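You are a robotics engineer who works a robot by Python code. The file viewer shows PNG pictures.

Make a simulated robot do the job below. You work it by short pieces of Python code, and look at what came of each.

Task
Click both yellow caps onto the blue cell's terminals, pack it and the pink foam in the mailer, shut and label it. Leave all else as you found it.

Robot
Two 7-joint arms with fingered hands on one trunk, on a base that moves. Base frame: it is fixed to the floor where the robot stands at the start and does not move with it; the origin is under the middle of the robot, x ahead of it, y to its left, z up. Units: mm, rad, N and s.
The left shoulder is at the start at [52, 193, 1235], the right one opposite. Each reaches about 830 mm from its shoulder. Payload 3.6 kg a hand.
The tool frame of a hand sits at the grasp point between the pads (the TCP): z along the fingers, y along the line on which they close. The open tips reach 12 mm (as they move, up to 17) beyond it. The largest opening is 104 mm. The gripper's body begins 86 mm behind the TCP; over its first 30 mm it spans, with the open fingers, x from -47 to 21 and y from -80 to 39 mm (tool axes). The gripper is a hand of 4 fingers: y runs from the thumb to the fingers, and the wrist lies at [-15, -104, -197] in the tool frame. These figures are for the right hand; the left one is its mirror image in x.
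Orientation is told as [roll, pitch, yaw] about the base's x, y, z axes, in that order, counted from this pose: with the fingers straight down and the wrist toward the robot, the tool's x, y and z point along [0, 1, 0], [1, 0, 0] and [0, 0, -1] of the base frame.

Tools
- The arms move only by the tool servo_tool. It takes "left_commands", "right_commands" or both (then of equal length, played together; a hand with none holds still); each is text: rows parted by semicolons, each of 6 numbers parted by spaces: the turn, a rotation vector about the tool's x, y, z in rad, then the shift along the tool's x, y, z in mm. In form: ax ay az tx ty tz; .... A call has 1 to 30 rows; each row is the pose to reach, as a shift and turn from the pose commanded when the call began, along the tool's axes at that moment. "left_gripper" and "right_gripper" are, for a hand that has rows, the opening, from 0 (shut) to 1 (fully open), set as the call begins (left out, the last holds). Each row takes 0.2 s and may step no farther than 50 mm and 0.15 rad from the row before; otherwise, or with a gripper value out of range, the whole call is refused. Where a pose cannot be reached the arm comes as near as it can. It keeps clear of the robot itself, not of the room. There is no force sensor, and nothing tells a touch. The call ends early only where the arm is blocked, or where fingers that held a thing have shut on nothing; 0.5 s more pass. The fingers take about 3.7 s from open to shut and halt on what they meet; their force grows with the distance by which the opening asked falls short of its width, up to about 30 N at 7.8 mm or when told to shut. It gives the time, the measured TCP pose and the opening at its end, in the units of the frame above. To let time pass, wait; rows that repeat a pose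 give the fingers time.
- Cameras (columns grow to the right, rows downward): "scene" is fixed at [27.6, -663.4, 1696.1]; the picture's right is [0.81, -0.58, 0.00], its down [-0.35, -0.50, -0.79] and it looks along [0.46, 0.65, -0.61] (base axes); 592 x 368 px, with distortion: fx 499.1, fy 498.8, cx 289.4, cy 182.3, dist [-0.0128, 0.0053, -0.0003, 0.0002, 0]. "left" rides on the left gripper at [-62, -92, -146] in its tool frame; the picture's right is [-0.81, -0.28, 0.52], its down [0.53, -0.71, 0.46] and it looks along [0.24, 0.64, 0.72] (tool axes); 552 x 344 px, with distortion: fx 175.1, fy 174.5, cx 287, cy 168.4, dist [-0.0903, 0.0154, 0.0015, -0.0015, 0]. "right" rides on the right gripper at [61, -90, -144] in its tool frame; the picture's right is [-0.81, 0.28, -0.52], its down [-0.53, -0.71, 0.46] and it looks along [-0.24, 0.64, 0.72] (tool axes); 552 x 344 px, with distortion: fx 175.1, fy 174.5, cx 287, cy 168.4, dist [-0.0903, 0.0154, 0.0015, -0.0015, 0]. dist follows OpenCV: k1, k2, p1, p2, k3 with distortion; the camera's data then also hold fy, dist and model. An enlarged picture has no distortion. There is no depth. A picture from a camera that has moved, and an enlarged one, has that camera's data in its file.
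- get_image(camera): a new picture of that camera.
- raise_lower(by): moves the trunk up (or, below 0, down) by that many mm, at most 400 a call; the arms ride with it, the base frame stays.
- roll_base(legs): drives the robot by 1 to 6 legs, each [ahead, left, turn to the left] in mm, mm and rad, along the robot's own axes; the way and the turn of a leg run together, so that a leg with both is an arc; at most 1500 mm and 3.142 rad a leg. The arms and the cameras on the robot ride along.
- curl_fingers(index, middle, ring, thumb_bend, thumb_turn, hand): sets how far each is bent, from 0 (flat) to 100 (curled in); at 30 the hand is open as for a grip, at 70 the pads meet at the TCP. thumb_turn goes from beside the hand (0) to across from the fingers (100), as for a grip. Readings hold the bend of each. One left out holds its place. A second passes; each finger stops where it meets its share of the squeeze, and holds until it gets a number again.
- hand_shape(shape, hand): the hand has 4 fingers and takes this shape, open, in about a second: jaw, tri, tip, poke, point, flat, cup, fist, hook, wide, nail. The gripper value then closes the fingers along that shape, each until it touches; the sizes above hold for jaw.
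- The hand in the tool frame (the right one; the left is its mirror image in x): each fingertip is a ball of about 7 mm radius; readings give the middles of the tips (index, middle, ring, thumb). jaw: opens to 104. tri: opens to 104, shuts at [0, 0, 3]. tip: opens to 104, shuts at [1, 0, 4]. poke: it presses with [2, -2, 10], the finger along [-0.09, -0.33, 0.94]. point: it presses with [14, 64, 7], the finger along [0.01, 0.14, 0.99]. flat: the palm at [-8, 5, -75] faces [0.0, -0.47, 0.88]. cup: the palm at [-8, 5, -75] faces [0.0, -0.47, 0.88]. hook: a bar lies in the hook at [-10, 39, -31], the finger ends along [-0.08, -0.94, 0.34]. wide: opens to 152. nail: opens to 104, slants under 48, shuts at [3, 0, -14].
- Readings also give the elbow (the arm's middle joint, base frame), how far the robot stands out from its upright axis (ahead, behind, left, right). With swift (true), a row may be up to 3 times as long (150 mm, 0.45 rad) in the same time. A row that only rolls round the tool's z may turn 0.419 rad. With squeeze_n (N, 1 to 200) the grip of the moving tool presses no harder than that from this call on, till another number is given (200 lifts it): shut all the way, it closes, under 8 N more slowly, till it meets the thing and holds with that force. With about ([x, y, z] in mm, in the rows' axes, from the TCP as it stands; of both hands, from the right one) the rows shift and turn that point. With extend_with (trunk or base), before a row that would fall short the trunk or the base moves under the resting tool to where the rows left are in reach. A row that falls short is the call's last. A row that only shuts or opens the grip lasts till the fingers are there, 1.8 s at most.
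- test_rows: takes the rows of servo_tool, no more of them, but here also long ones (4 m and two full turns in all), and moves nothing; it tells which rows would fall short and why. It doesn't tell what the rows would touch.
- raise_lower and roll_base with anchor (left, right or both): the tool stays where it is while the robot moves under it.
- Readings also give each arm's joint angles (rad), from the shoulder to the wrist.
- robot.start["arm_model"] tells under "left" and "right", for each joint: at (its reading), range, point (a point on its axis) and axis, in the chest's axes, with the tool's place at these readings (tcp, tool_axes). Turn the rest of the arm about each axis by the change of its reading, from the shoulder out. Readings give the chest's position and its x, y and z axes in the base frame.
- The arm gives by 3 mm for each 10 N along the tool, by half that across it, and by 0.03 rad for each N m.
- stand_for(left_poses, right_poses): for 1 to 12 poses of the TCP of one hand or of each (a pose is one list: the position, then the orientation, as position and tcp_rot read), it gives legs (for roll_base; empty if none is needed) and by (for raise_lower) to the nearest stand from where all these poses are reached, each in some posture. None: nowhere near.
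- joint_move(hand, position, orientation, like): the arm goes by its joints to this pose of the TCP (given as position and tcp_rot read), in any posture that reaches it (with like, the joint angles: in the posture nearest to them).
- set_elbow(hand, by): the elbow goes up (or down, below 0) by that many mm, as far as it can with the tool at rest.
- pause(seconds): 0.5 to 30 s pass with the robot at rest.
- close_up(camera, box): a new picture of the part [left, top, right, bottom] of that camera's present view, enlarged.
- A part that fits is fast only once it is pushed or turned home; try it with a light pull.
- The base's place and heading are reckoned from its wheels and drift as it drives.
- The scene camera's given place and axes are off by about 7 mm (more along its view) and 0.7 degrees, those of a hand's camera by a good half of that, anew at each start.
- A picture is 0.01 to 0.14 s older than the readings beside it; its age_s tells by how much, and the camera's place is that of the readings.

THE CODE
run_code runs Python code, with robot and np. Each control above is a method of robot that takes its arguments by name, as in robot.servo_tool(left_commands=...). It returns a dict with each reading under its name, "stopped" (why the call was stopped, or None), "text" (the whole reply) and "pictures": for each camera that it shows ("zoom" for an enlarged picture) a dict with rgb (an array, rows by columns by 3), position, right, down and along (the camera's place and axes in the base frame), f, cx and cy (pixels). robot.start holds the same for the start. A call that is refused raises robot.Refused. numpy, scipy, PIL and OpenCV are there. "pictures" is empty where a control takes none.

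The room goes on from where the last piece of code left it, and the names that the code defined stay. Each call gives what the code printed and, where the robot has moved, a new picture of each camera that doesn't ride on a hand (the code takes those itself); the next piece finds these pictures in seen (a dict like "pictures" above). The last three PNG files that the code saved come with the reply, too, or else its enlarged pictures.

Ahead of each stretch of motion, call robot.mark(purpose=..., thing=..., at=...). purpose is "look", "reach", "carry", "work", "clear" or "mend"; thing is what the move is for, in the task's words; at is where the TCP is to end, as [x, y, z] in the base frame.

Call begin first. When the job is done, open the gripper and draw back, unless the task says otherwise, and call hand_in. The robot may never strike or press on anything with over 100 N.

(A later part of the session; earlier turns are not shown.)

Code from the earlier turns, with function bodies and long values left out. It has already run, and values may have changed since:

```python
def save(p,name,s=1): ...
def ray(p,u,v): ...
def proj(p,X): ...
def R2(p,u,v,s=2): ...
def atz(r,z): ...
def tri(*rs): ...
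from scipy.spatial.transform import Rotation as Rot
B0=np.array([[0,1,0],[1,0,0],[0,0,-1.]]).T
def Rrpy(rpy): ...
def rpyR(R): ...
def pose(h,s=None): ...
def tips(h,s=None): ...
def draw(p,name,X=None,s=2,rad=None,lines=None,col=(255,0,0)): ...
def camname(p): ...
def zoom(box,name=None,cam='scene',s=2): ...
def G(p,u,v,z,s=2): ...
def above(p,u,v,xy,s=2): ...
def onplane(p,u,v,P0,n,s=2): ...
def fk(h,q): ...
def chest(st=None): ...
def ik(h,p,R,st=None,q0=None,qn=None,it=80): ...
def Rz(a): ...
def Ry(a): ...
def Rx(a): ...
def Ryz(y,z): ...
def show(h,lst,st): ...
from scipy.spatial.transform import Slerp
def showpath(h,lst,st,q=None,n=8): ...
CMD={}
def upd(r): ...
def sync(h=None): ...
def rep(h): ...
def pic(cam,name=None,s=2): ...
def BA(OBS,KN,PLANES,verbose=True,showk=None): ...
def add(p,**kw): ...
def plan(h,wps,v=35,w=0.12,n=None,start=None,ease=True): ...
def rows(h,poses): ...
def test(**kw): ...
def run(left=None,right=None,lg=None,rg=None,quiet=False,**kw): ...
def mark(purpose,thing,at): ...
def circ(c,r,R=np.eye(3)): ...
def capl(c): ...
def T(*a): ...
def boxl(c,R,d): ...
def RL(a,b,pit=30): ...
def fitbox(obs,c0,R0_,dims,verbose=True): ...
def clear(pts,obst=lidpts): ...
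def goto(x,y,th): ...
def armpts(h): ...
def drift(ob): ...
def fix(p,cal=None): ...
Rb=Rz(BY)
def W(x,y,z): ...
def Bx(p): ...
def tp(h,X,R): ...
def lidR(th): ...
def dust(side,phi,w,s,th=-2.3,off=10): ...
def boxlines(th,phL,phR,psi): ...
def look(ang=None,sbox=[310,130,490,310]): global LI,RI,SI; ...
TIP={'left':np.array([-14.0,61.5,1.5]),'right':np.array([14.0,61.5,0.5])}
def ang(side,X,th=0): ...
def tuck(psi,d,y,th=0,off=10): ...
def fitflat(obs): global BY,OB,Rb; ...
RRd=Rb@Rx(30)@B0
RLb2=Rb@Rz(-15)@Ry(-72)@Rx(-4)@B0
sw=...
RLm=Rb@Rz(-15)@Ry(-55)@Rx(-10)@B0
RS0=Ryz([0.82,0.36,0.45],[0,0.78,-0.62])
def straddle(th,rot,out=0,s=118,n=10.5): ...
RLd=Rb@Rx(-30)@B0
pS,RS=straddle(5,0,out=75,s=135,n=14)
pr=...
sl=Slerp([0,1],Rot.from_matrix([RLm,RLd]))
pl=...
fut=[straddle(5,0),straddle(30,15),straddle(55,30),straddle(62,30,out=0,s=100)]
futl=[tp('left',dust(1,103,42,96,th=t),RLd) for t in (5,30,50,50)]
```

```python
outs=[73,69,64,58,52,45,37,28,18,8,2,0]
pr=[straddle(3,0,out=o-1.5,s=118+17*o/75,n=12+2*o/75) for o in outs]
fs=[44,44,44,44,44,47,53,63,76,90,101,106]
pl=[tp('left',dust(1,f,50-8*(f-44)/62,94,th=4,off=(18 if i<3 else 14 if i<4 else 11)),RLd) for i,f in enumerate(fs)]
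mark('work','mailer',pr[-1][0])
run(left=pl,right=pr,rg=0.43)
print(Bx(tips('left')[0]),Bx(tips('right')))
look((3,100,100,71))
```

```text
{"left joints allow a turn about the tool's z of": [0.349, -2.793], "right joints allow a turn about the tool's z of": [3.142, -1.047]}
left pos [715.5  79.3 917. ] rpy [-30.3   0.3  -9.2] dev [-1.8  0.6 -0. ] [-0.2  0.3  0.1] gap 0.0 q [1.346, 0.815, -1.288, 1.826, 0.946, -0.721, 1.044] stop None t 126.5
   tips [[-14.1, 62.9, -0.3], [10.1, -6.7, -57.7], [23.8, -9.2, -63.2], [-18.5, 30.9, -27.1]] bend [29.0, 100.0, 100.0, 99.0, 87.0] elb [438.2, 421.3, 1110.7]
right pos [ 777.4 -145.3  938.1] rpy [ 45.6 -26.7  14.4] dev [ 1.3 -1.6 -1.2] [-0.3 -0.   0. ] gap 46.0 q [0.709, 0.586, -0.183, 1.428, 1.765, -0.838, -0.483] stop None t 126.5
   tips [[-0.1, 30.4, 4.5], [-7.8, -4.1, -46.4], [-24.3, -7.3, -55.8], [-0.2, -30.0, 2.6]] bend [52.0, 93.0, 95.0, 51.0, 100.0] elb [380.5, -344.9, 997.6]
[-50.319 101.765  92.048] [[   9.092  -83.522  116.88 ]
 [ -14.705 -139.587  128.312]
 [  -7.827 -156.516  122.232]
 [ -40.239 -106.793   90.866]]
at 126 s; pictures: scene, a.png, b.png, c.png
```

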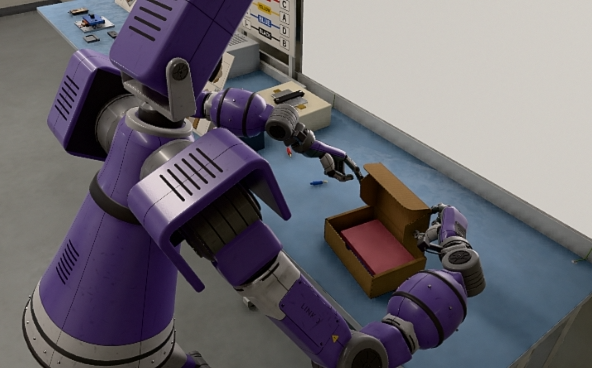

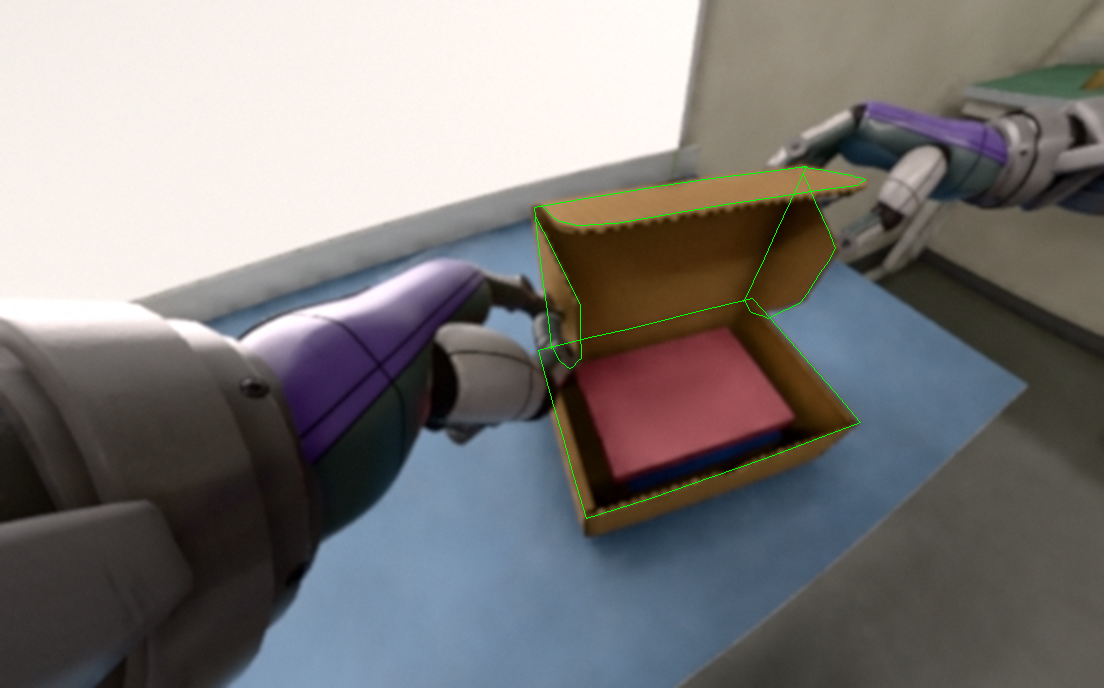

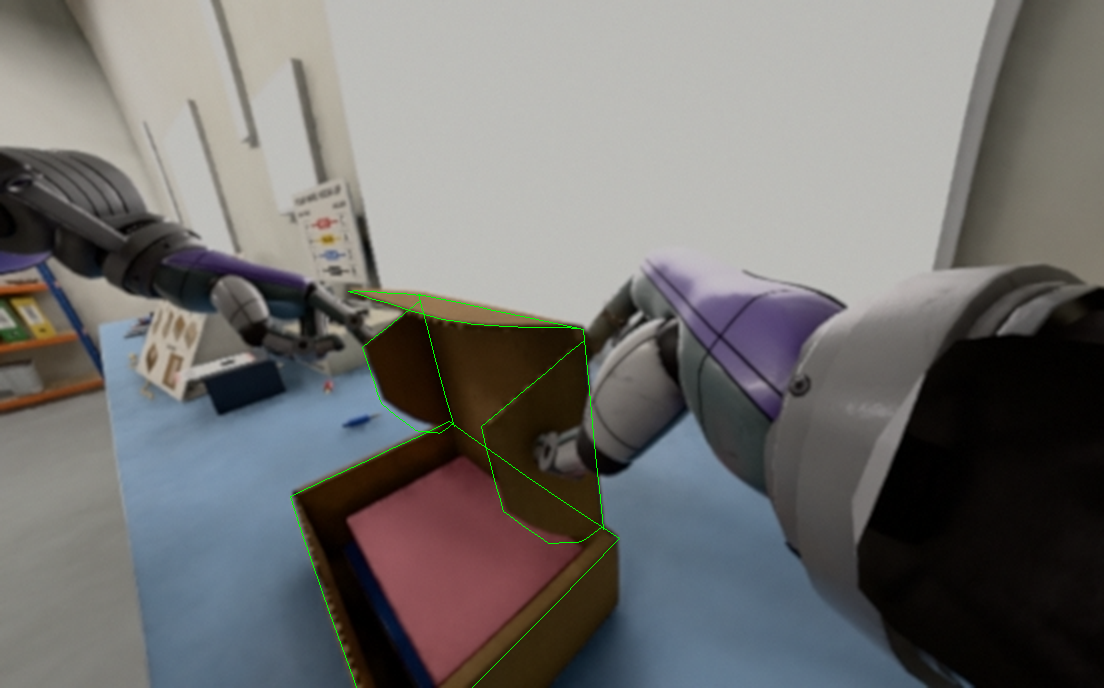

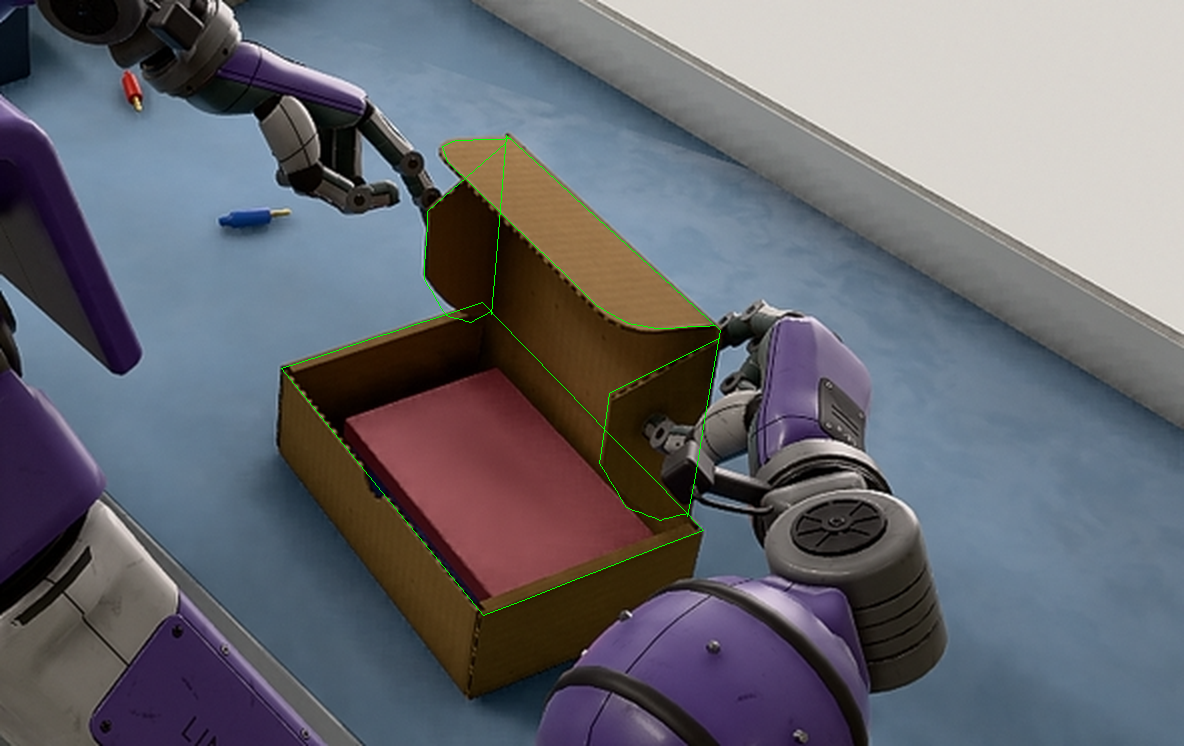

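```python
ths=(6,12,19,26,33,38)
pr=[straddle(t,(t-3)*0.45,out=-1.5,n=9) for t in ths]
pl=[tp('left',dust(1,106,41,94,th=t,off=11),RLd) for t in ths]
mark('work','mailer',straddle(55,24)[0])
run(left=pl,right=pr)
print(Bx(tips('left')[0]),Bx(tips('right')))
look((38,100,100,71))
```

```text
{"left joints allow a turn about the tool's z of": [0.349, -2.443], "right joints allow a turn about the tool's z of": [0.349, -2.443]}
left pos [672.3  86.1 874.7] rpy [-30.3   0.4  -9.2] dev [-4.2  0.4  0.5] [-0.2  0.4  0.1] gap 96.0 q [1.218, 0.878, -1.311, 1.913, 0.768, -0.653, 1.147] stop None t 128.2
   tips [[-14.3, 62.4, 0.1], [10.1, -6.7, -57.7], [23.8, -9.2, -63.2], [-18.5, 30.9, -27.1]] bend [29.0, 100.0, 100.0, 99.0, 87.0] elb [409.9, 435.6, 1094.6]
right pos [ 711.7 -137.2  912.5] rpy [ 37.  -40.6  19. ] dev [ 2.1 -4.5 -1. ] [-0.5  0.2 -0.3] gap 48.0 q [0.386, 0.506, -0.019, 1.649, 1.874, -0.764, -0.899] stop None t 128.2
   tips [[0.0, 31.6, 4.5], [-7.8, -4.1, -46.4], [-24.3, -7.3, -55.8], [0.0, -30.7, 2.7]] bend [51.0, 93.0, 95.0, 51.0, 100.0] elb [297.8, -327.2, 960.5]
[-94.537 101.106  49.381] [[ -60.083  -85.689   98.345]
 [ -87.067 -142.093  102.414]
 [ -78.883 -159.08    98.503]
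 [-102.012 -109.533   58.874]]
at 128 s; pictures: scene, a.png, b.png, c.png
```

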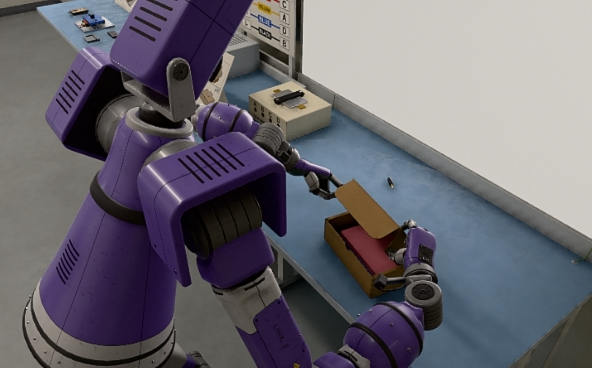

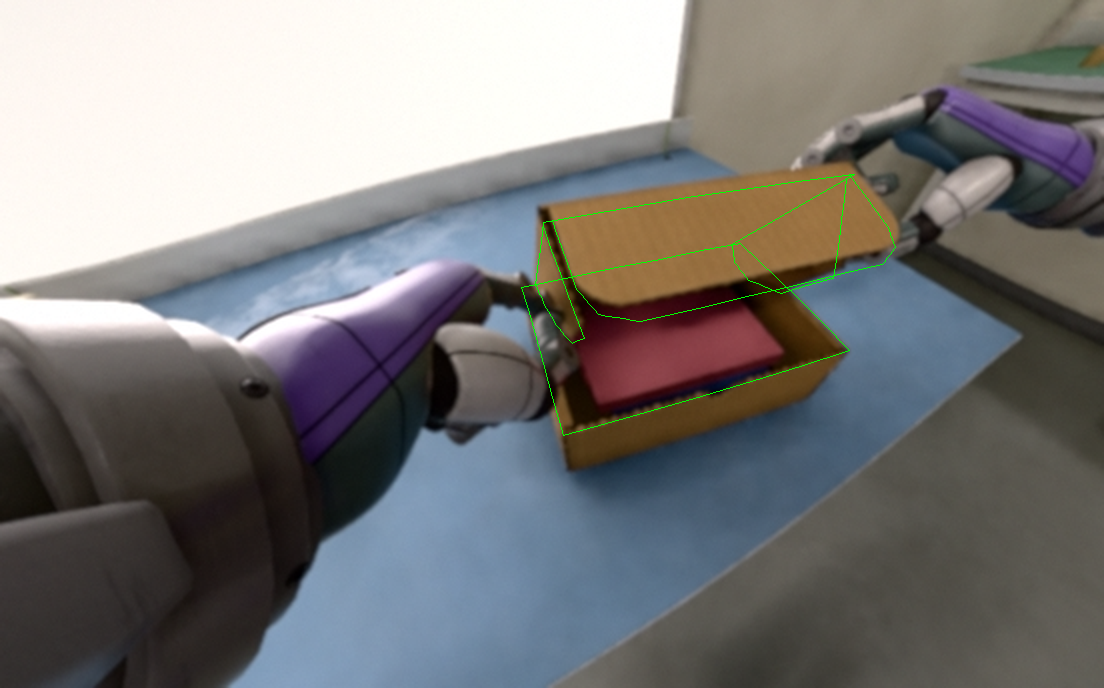

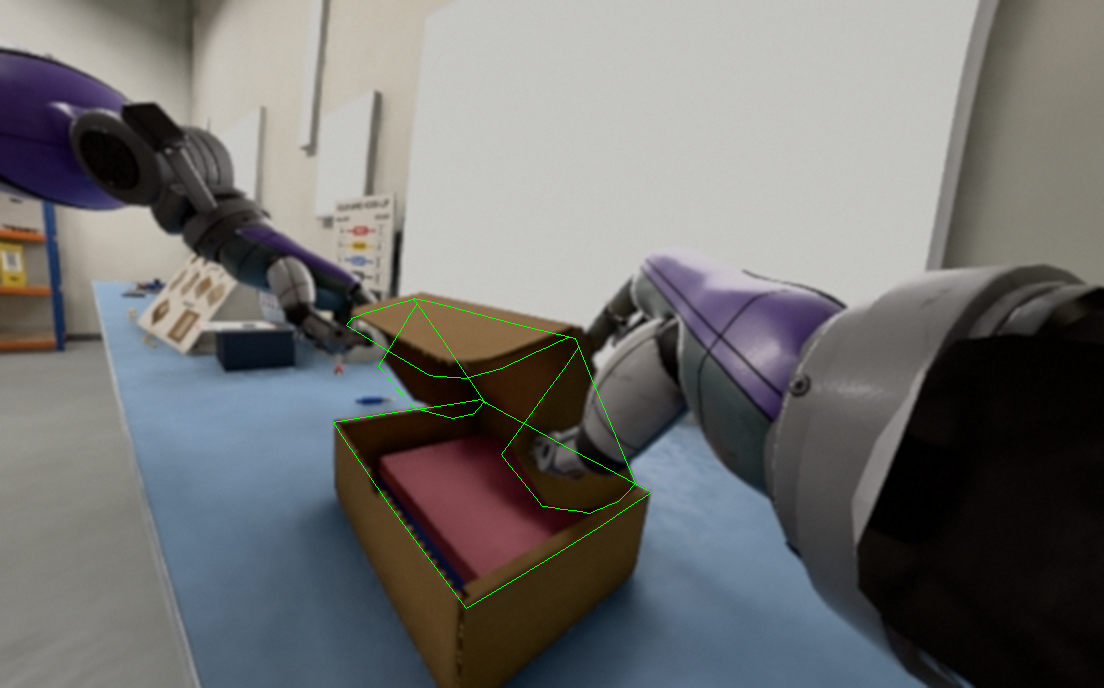

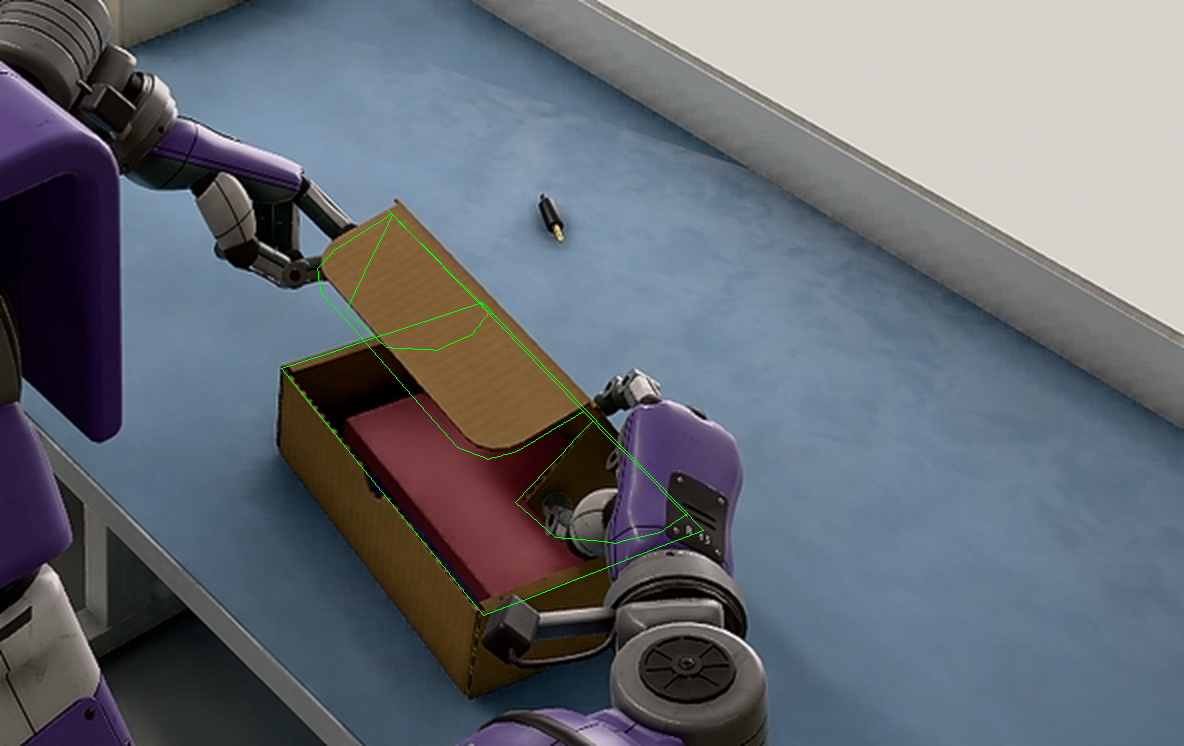

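```python
RS1=Rb@Ryz([0.85,0.5,0.15],[-0.1,0.45,-0.88])
Rcur=CMD['right'][1];slR=Slerp([0,1],Rot.from_matrix([Rcur,RS1]))
def hold(th,k,s=118,n=9,y=-82.5):
    R=slR(k).as_matrix();X=W(*(lidR(th)@np.array([n,y,s])));return (X-R@np.array([1,29,4.]),R)
print(Rot.from_matrix(RS1@Rcur.T).magnitude())
pr=[hold(t,k) for t,k in ((42,0),(47,0),(51,0.08),(53,0.2),(54,0.33),(54,0.46),(54,0.59),(54,0.72),(54,0.84),(54,0.94),(54,1))]
RLt=Rb@Ry(-22)@Rx(-20)@B0
sl=Slerp([0,1],Rot.from_matrix([RLd,RLt]))
pl=[tp('left',dust(1,106,40,94,th=t,off=11),RLd) for t in (41,45)]
pl+=plan('left',[tp('left',W(-112,124,52),RLd),tp('left',W(-150,118,92),sl(0.4).as_matrix()),tp('left',W(-162,40,98),sl(0.85).as_matrix()),tp('left',tuck(70,44,-10,th=52,off=20),RLt)],start=pl[-1],n=9)
test(left=pl,right=pr)
run(left=pl,right=pr)
print(Bx(tips('left')[0]),Bx(tips('right')))
look((52,88,88,70))
```

```text
0.5855550826687369
every row is in reach
left fingertips at the last pose, as now bent (base frame): [[646.0, -34.0, 916.0], [573.0, 21.0, 933.0], [574.0, 36.0, 932.0], [609.0, -23.0, 930.0]]
right fingertips at the last pose, as now bent (base frame): [[710.0, -119.0, 908.0], [682.0, -162.0, 944.0], [686.0, -181.0, 944.0], [653.0, -142.0, 899.0]]
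{"left joints allow a turn about the tool's z of": [4.189, -1.571], "right joints allow a turn about the tool's z of": [2.618, -3.142]}
left pos [593.6 -13.3 890.5] rpy [-20.2 -21.7  -9.5] dev [-1.6 -0.8  2.4] [-0.1  0.3 -0.2] gap 96.0 q [0.831, 0.635, -1.281, 2.246, -0.265, -1.063, 1.424] stop None t 131.5
   tips [[-14.7, 63.1, -0.3], [10.1, -6.7, -57.7], [23.8, -9.2, -63.2], [-18.5, 30.9, -27.1]] bend [29.0, 100.0, 100.0, 99.0, 87.0] elb [369.7, 370.2, 998.9]
right pos [ 682.4 -132.9  906.1] rpy [26.4 -9.2 21. ] dev [ 2.1 -2.  -1.1] [ 0.2 -0.1  0. ] gap 46.0 q [0.548, 0.785, -0.293, 1.929, 1.15, -0.923, 0.176] stop None t 131.5
   tips [[-0.3, 29.9, 2.9], [-7.8, -4.1, -46.4], [-24.7, -7.2, -54.8], [-0.1, -29.6, 3.2]] bend [52.0, 93.0, 95.0, 53.0, 100.0] elb [336.4, -391.9, 1018.4]
[-161.962  -11.254   86.817] [[ -86.23   -85.082   76.197]
 [-106.435 -130.013  111.064]
 [ -99.562 -147.855  110.591]
 [-137.076 -114.419   66.481]]
at 132 s; pictures: scene, a.png, b.png, c.png
```

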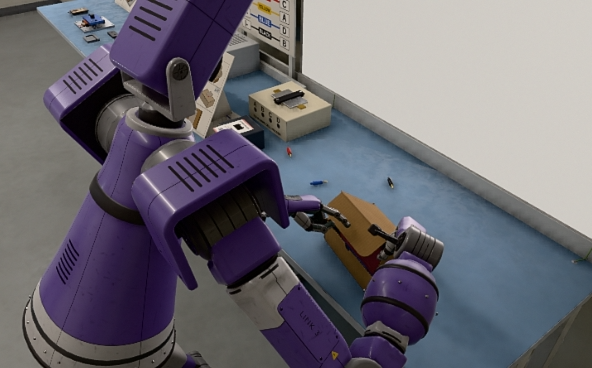

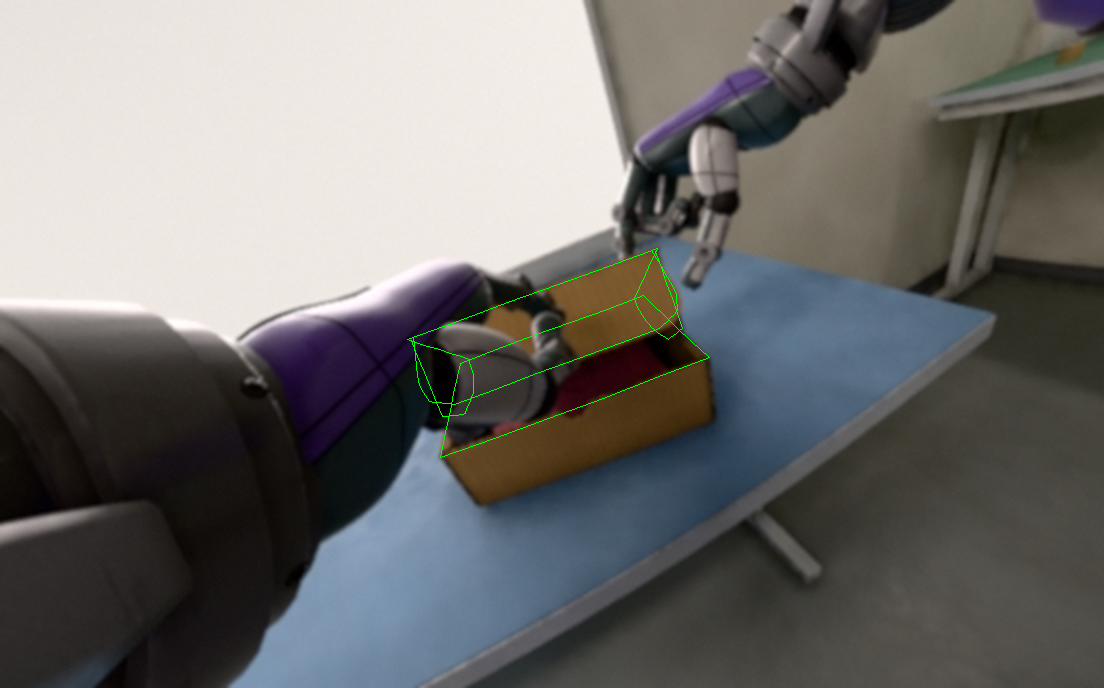

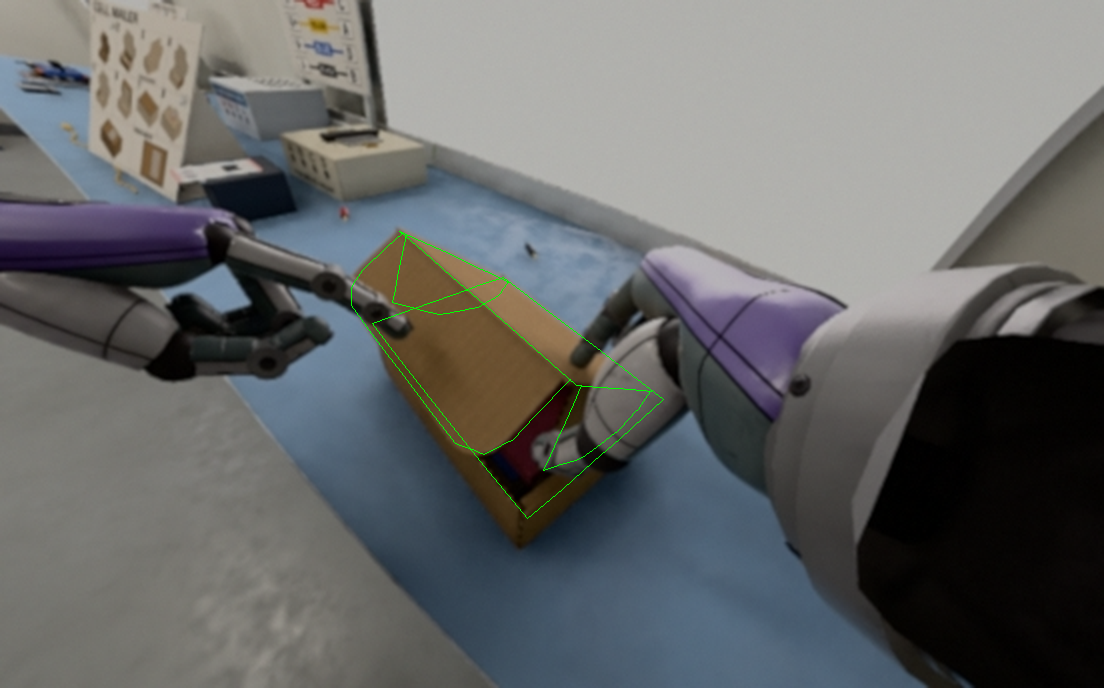

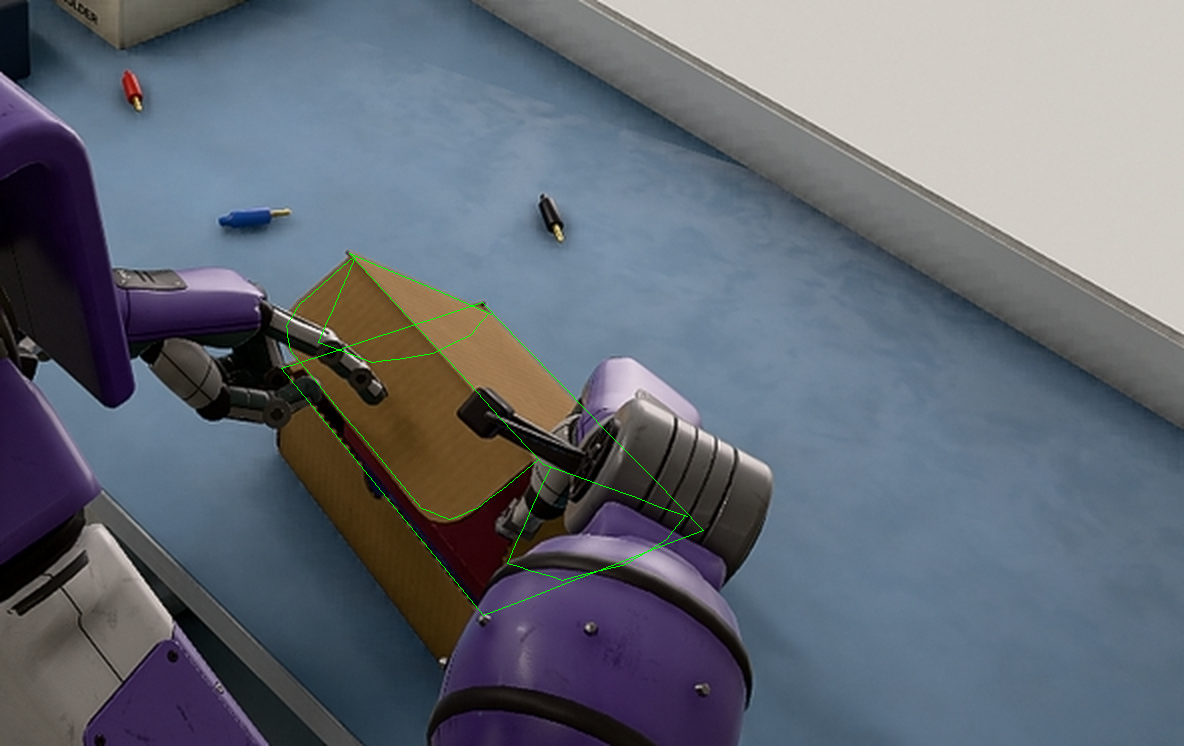

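```python
seq=[(72,52),(80,52.5),(90,53.5),(100,55),(108,57),(112,59),(113,60)]
pl=[tp('left',tuck(f,45-0.08*(f-70),-10,th=t,off=9),RLt) for f,t in seq]
pr=[hold(t+2,1) for f,t in seq]
mark('work','mailer',pl[-1][0])
run(left=pl,right=pr)
print(Bx(tips('left')[0]),Bx(tips('right')[0]))
look((60,88,88,109))
l36=zoom([200,110,380,240],'a.png',cam='left');r36=zoom([160,100,320,280],'b.png',cam='right')
```

```text
{"left joints allow a turn about the tool's z of": [5.585, -1.92], "right joints allow a turn about the tool's z of": [2.618, -3.142]}
left pos [615.8 -16.9 838.1] rpy [-20.2 -22.3  -9.2] dev [-1.8 -0.8  0.4] [-0.2 -0.3  0.1] gap 96.0 q [0.798, 0.59, -1.285, 2.033, -0.356, -0.894, 1.494] stop None t 133.4
   tips [[-13.0, 61.6, 0.0], [10.1, -6.7, -57.7], [23.8, -9.2, -63.2], [-18.5, 30.9, -27.1]] bend [30.0, 100.0, 100.0, 99.0, 87.0] elb [365.0, 361.1, 988.7]
right pos [ 671.  -129.8  893. ] rpy [26.4 -9.2 21. ] dev [ 0.4 -0.4 -0.9] [ 0.2 -0.1  0. ] gap 44.1 q [0.501, 0.784, -0.293, 1.939, 1.134, -0.89, 0.168] stop None t 133.4
   tips [[-0.4, 29.0, 4.2], [-7.8, -4.1, -46.4], [-24.7, -7.2, -54.8], [-0.1, -29.6, 3.2]] bend [52.0, 93.0, 95.0, 53.0, 100.0] elb [324.7, -388.7, 1013.6]
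[-140.753   -9.44    33.61 ] [-98.827 -83.799  61.759]
at 133 s; pictures: scene, c.png, a.png, b.png
```

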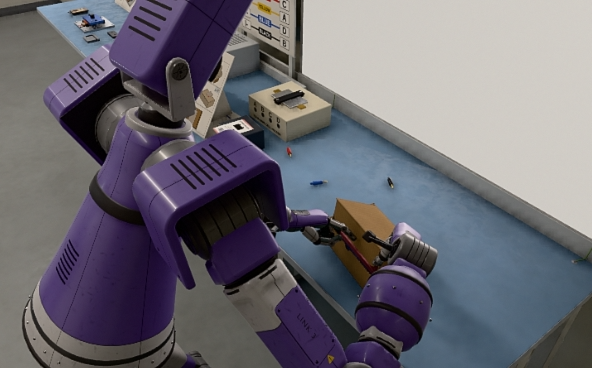

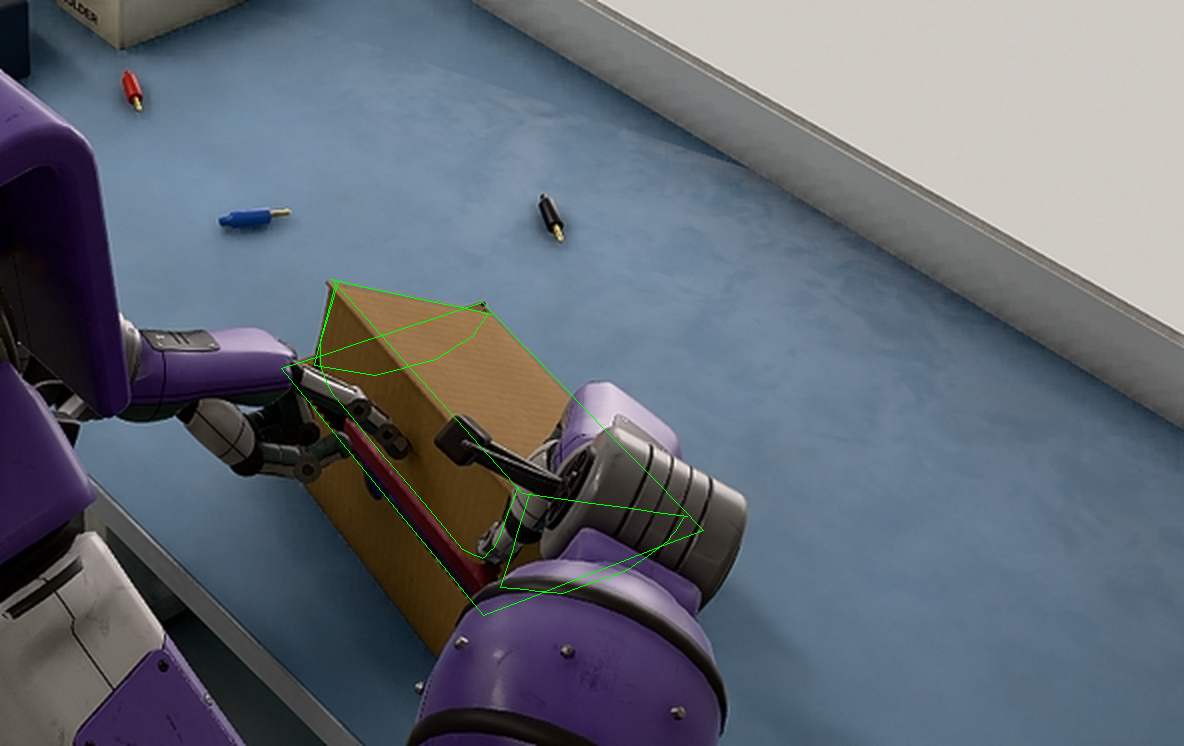

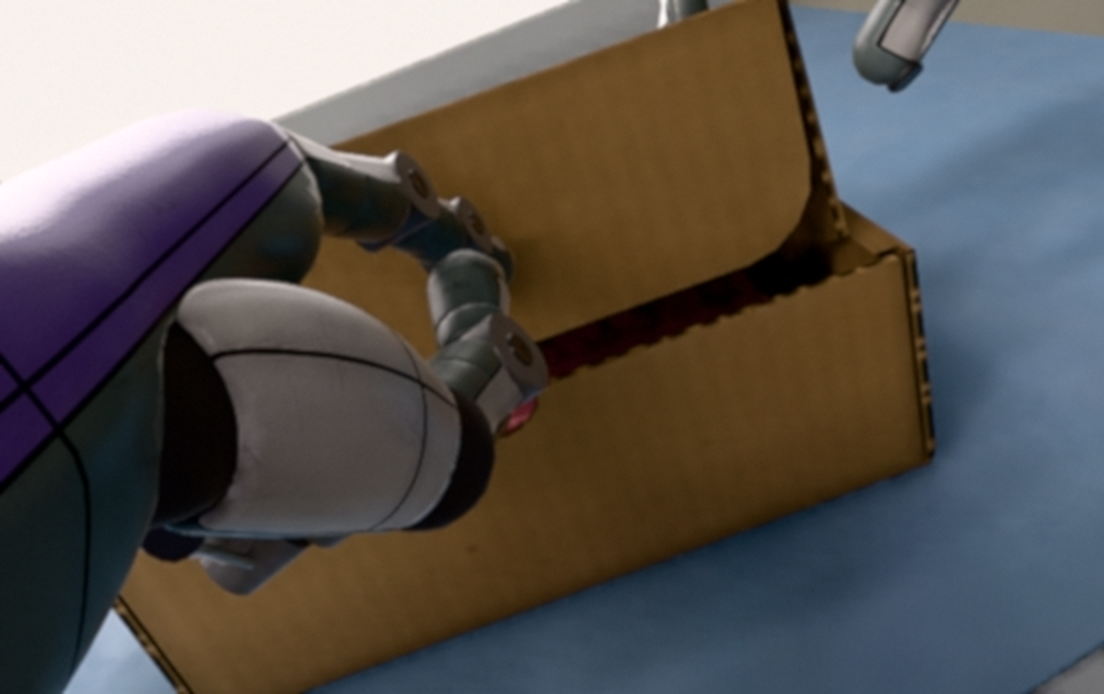

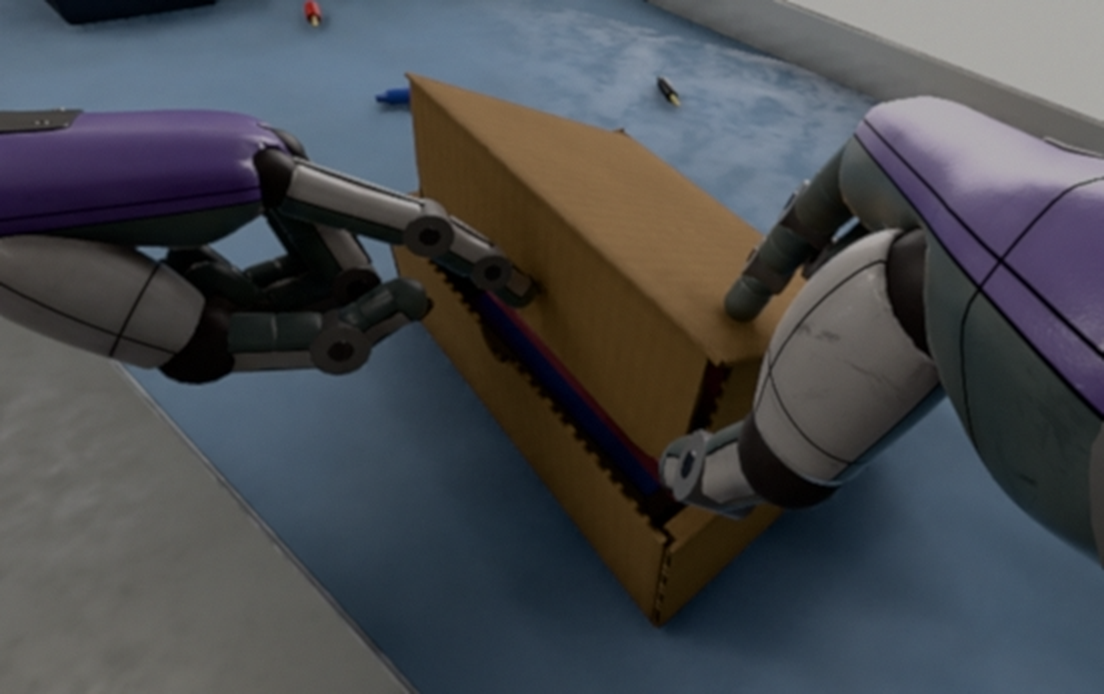

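```python
seq=[(113,62),(112.5,65),(111,68),(109,70.5)]
pl=[tp('left',tuck(f,41.5,-10,th=t,off=9),RLt) for f,t in seq]
pr=[hold(t+2,1) for f,t in seq]
RLp=Rb@Ry(-10)@Rx(-15)@B0
pl+=plan('left',[tp('left',W(-160,-4,20),RLt),tp('left',W(-156,20,58),RLt),tp('left',W(-118,60,62),RLp)],start=pl[-1],n=6)
pr+=[hold(t,1) for t in (74,75,76,76,76,76)]
run(left=pl,right=pr)
print(Bx(tips('left')[0]),Bx(tips('right')[0]))
look((74,88,88,98))
```

```text
{"left joints allow a turn about the tool's z of": [0.873, -1.222], "right joints allow a turn about the tool's z of": [1.571, -3.142]}
left pos [643.8  50.5 881.8] rpy [-15.2  -9.9  -9.4] dev [-1.2 -0.1  0.6] [-0.2  0.1 -0.1] gap 96.0 q [1.068, 0.749, -1.255, 2.147, 0.213, -1.058, 1.309] stop None t 135.9
   tips [[-12.5, 63.4, -0.6], [10.1, -6.7, -57.7], [23.8, -9.2, -63.2], [-18.5, 30.9, -27.1]] bend [29.0, 100.0, 100.0, 99.0, 87.0] elb [406.0, 405.5, 1049.7]
right pos [ 659.8 -127.4  868.1] rpy [26.4 -9.2 21. ] dev [ 1.4 -0.   0.3] [ 0.2 -0.1  0. ] gap 44.8 q [0.44, 0.773, -0.302, 1.929, 1.117, -0.833, 0.131] stop None t 135.9
   tips [[-0.4, 29.0, 4.2], [-7.8, -4.1, -46.4], [-24.7, -7.2, -54.8], [-0.1, -29.6, 3.2]] bend [52.0, 93.0, 95.0, 53.0, 100.0] elb [311.6, -393.4, 1005.8]
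[-117.593   61.675   64.521] [-110.268  -83.244   36.859]
at 136 s; pictures: scene, a.png, b.png, c.png
```

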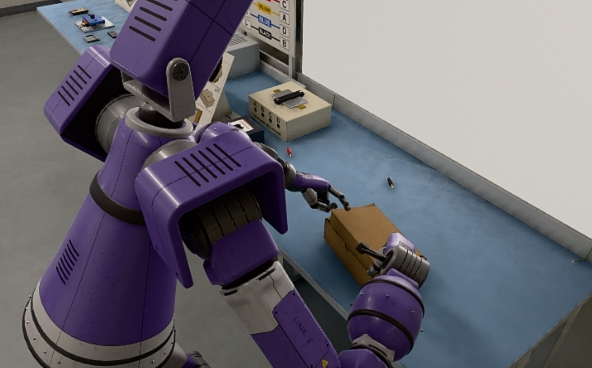

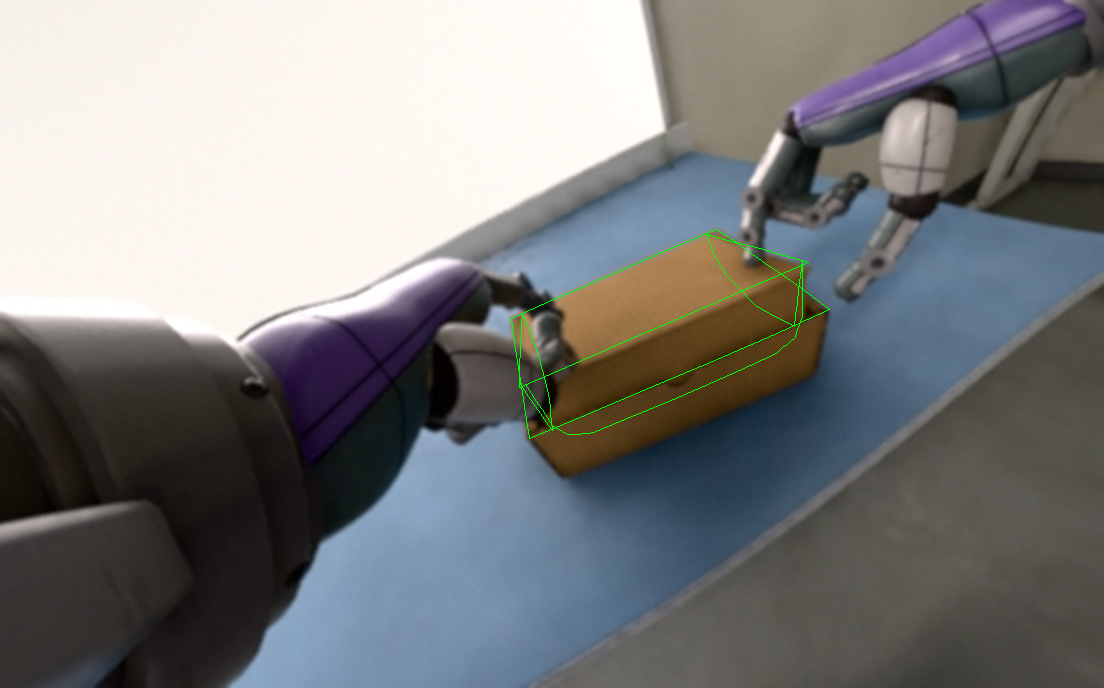

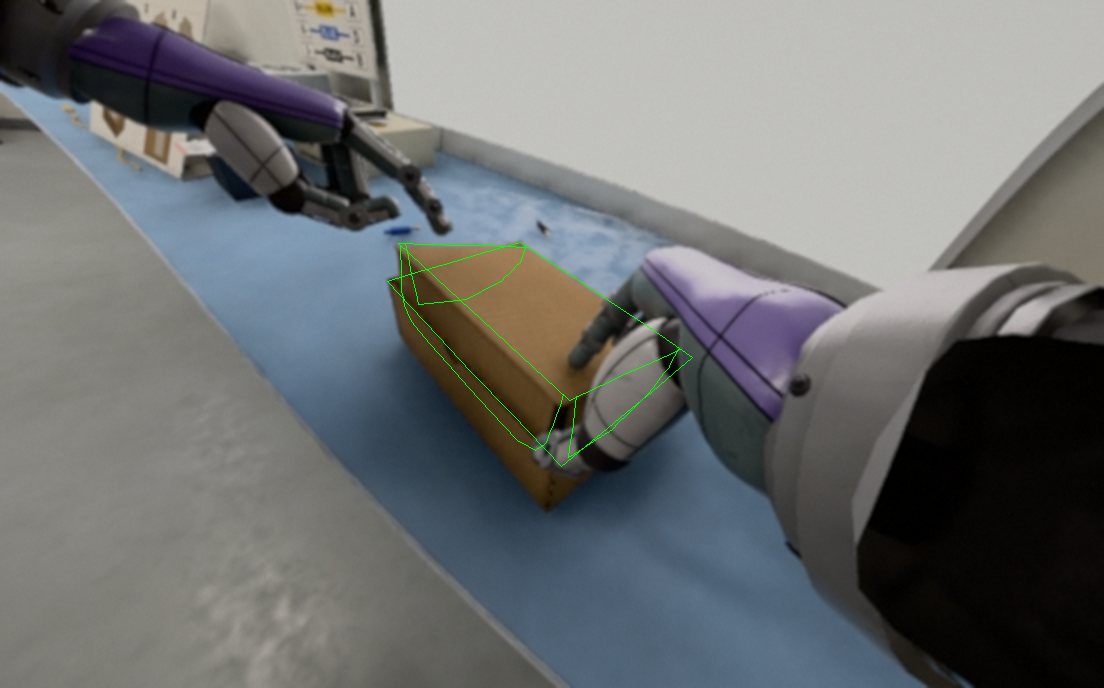

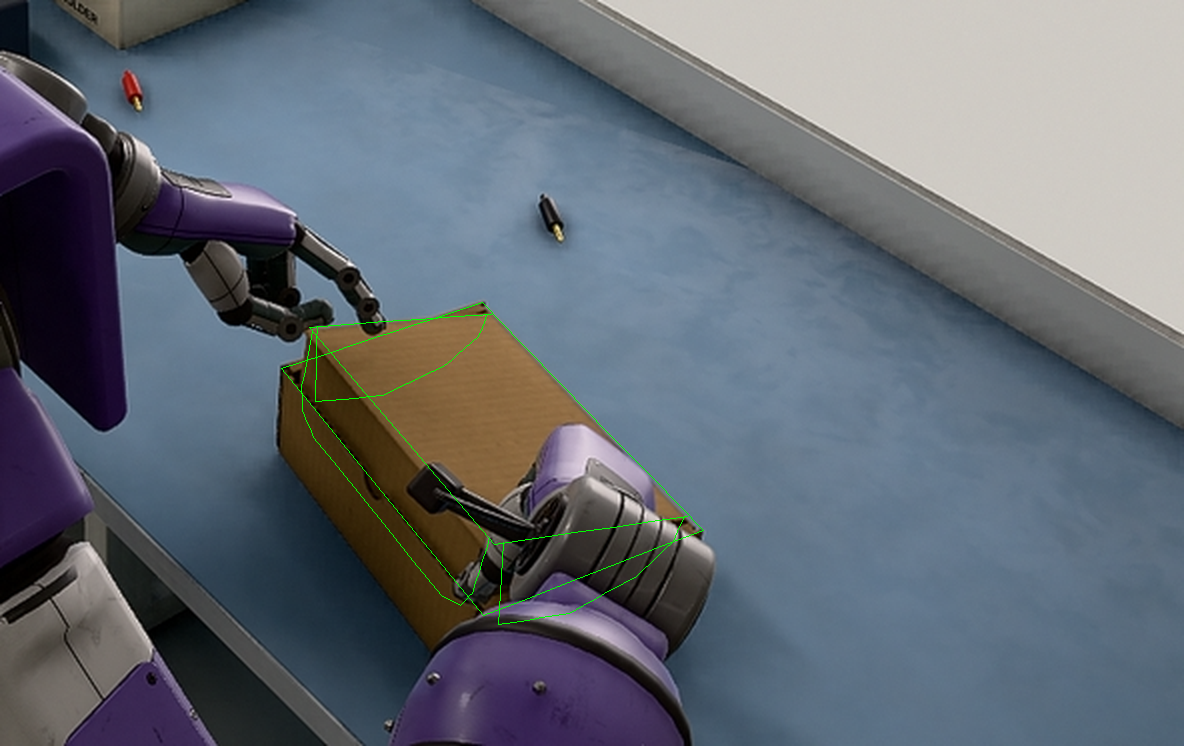

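```python
import inspect
rep('left');rep('right')
print(RLp, TIP)
look(None)
```

```text
left pos [643.8  50.5 881.8] rpy [-15.2  -9.9  -9.4] dev [-1.2 -0.1  0.6] [-0.2  0.1 -0.1] gap 96.0 q [1.068, 0.749, -1.255, 2.147, 0.213, -1.058, 1.309] stop None t 135.9
   tips [[-12.5, 63.4, -0.6], [10.1, -6.7, -57.7], [23.8, -9.2, -63.2], [-18.5, 30.9, -27.1]] bend [29.0, 100.0, 100.0, 99.0, 87.0] elb [406.0, 405.5, 1049.7]
right pos [ 659.8 -127.4  868.1] rpy [26.4 -9.2 21. ] dev [ 1.4 -0.   0.3] [ 0.2 -0.1  0. ] gap 44.8 q [0.44, 0.773, -0.302, 1.929, 1.117, -0.833, 0.131] stop None t 135.9
   tips [[-0.4, 29.0, 4.2], [-7.8, -4.1, -46.4], [-24.7, -7.2, -54.8], [-0.1, -29.6, 3.2]] bend [52.0, 93.0, 95.0, 53.0, 100.0] elb [311.6, -393.4, 1005.8]
[[ 0.201  0.972  0.124]
 [ 0.946 -0.159 -0.283]
 [-0.255  0.174 -0.951]] {'left': array([-14. ,  61.5,   1.5]), 'right': array([14. , 61.5,  0.5])}
at 136 s; pictures: a.png, b.png, c.png
```

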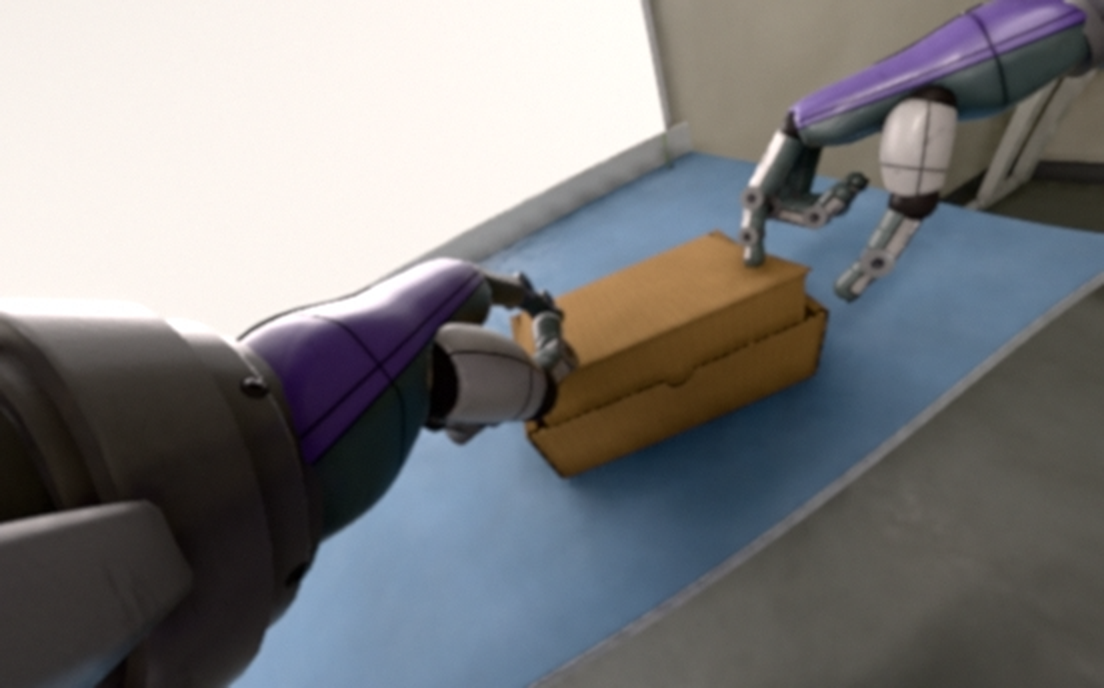

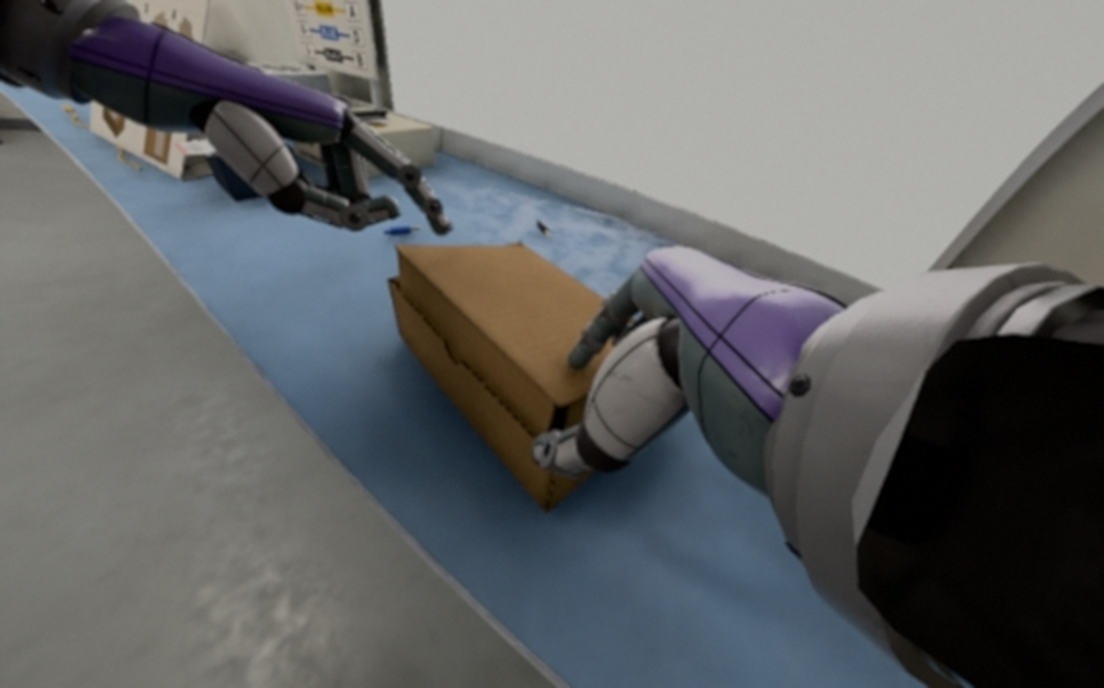

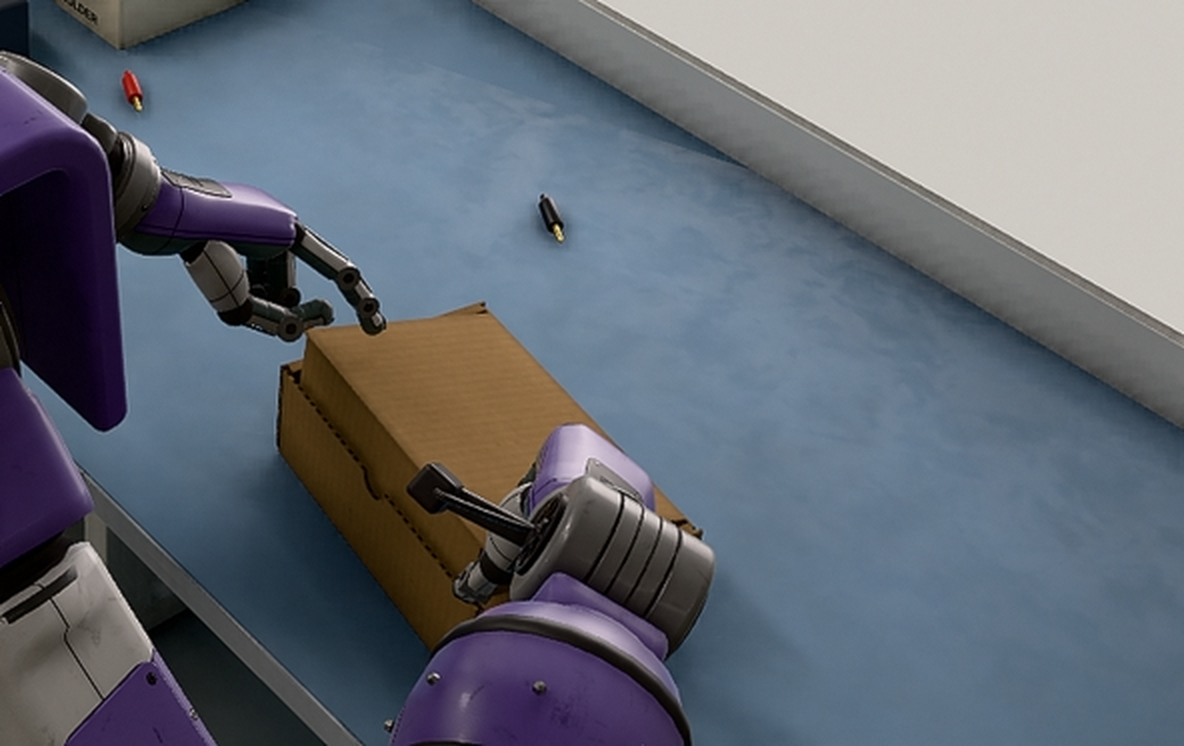

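```python
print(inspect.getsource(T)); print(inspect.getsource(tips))
for nm,a,b in [('L thumb ip',(355,213),(290,327)),('L idx tip',(442,225),(375,324)),('L thumb tip',(390,208),(322,312))]:
    x=T((RI,*a),(SI,*b)); print(nm,x, Bx(x if np.shape(x)==(3,) else x[0]))
for t in (76,84,90,93):
    p,R=hold(t,1); print(t,[Bx(p+R@np.array(q)).round(1) for q in [[-0.4, 29.0, 4.2],[-0.1,-29.6,3.2]]])
print([Bx(x).round(1) for x in tips('left')],[Bx(x).round(1) for x in tips('right')])
```

```text
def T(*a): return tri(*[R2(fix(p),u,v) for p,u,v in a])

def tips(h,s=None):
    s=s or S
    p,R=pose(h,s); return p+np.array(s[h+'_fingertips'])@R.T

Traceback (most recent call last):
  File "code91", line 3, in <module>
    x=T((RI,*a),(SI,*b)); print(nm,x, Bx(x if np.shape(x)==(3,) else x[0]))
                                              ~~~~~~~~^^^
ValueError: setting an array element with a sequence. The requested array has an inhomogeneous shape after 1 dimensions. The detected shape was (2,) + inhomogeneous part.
at 136 s; pictures: none, as the robot has not moved
```

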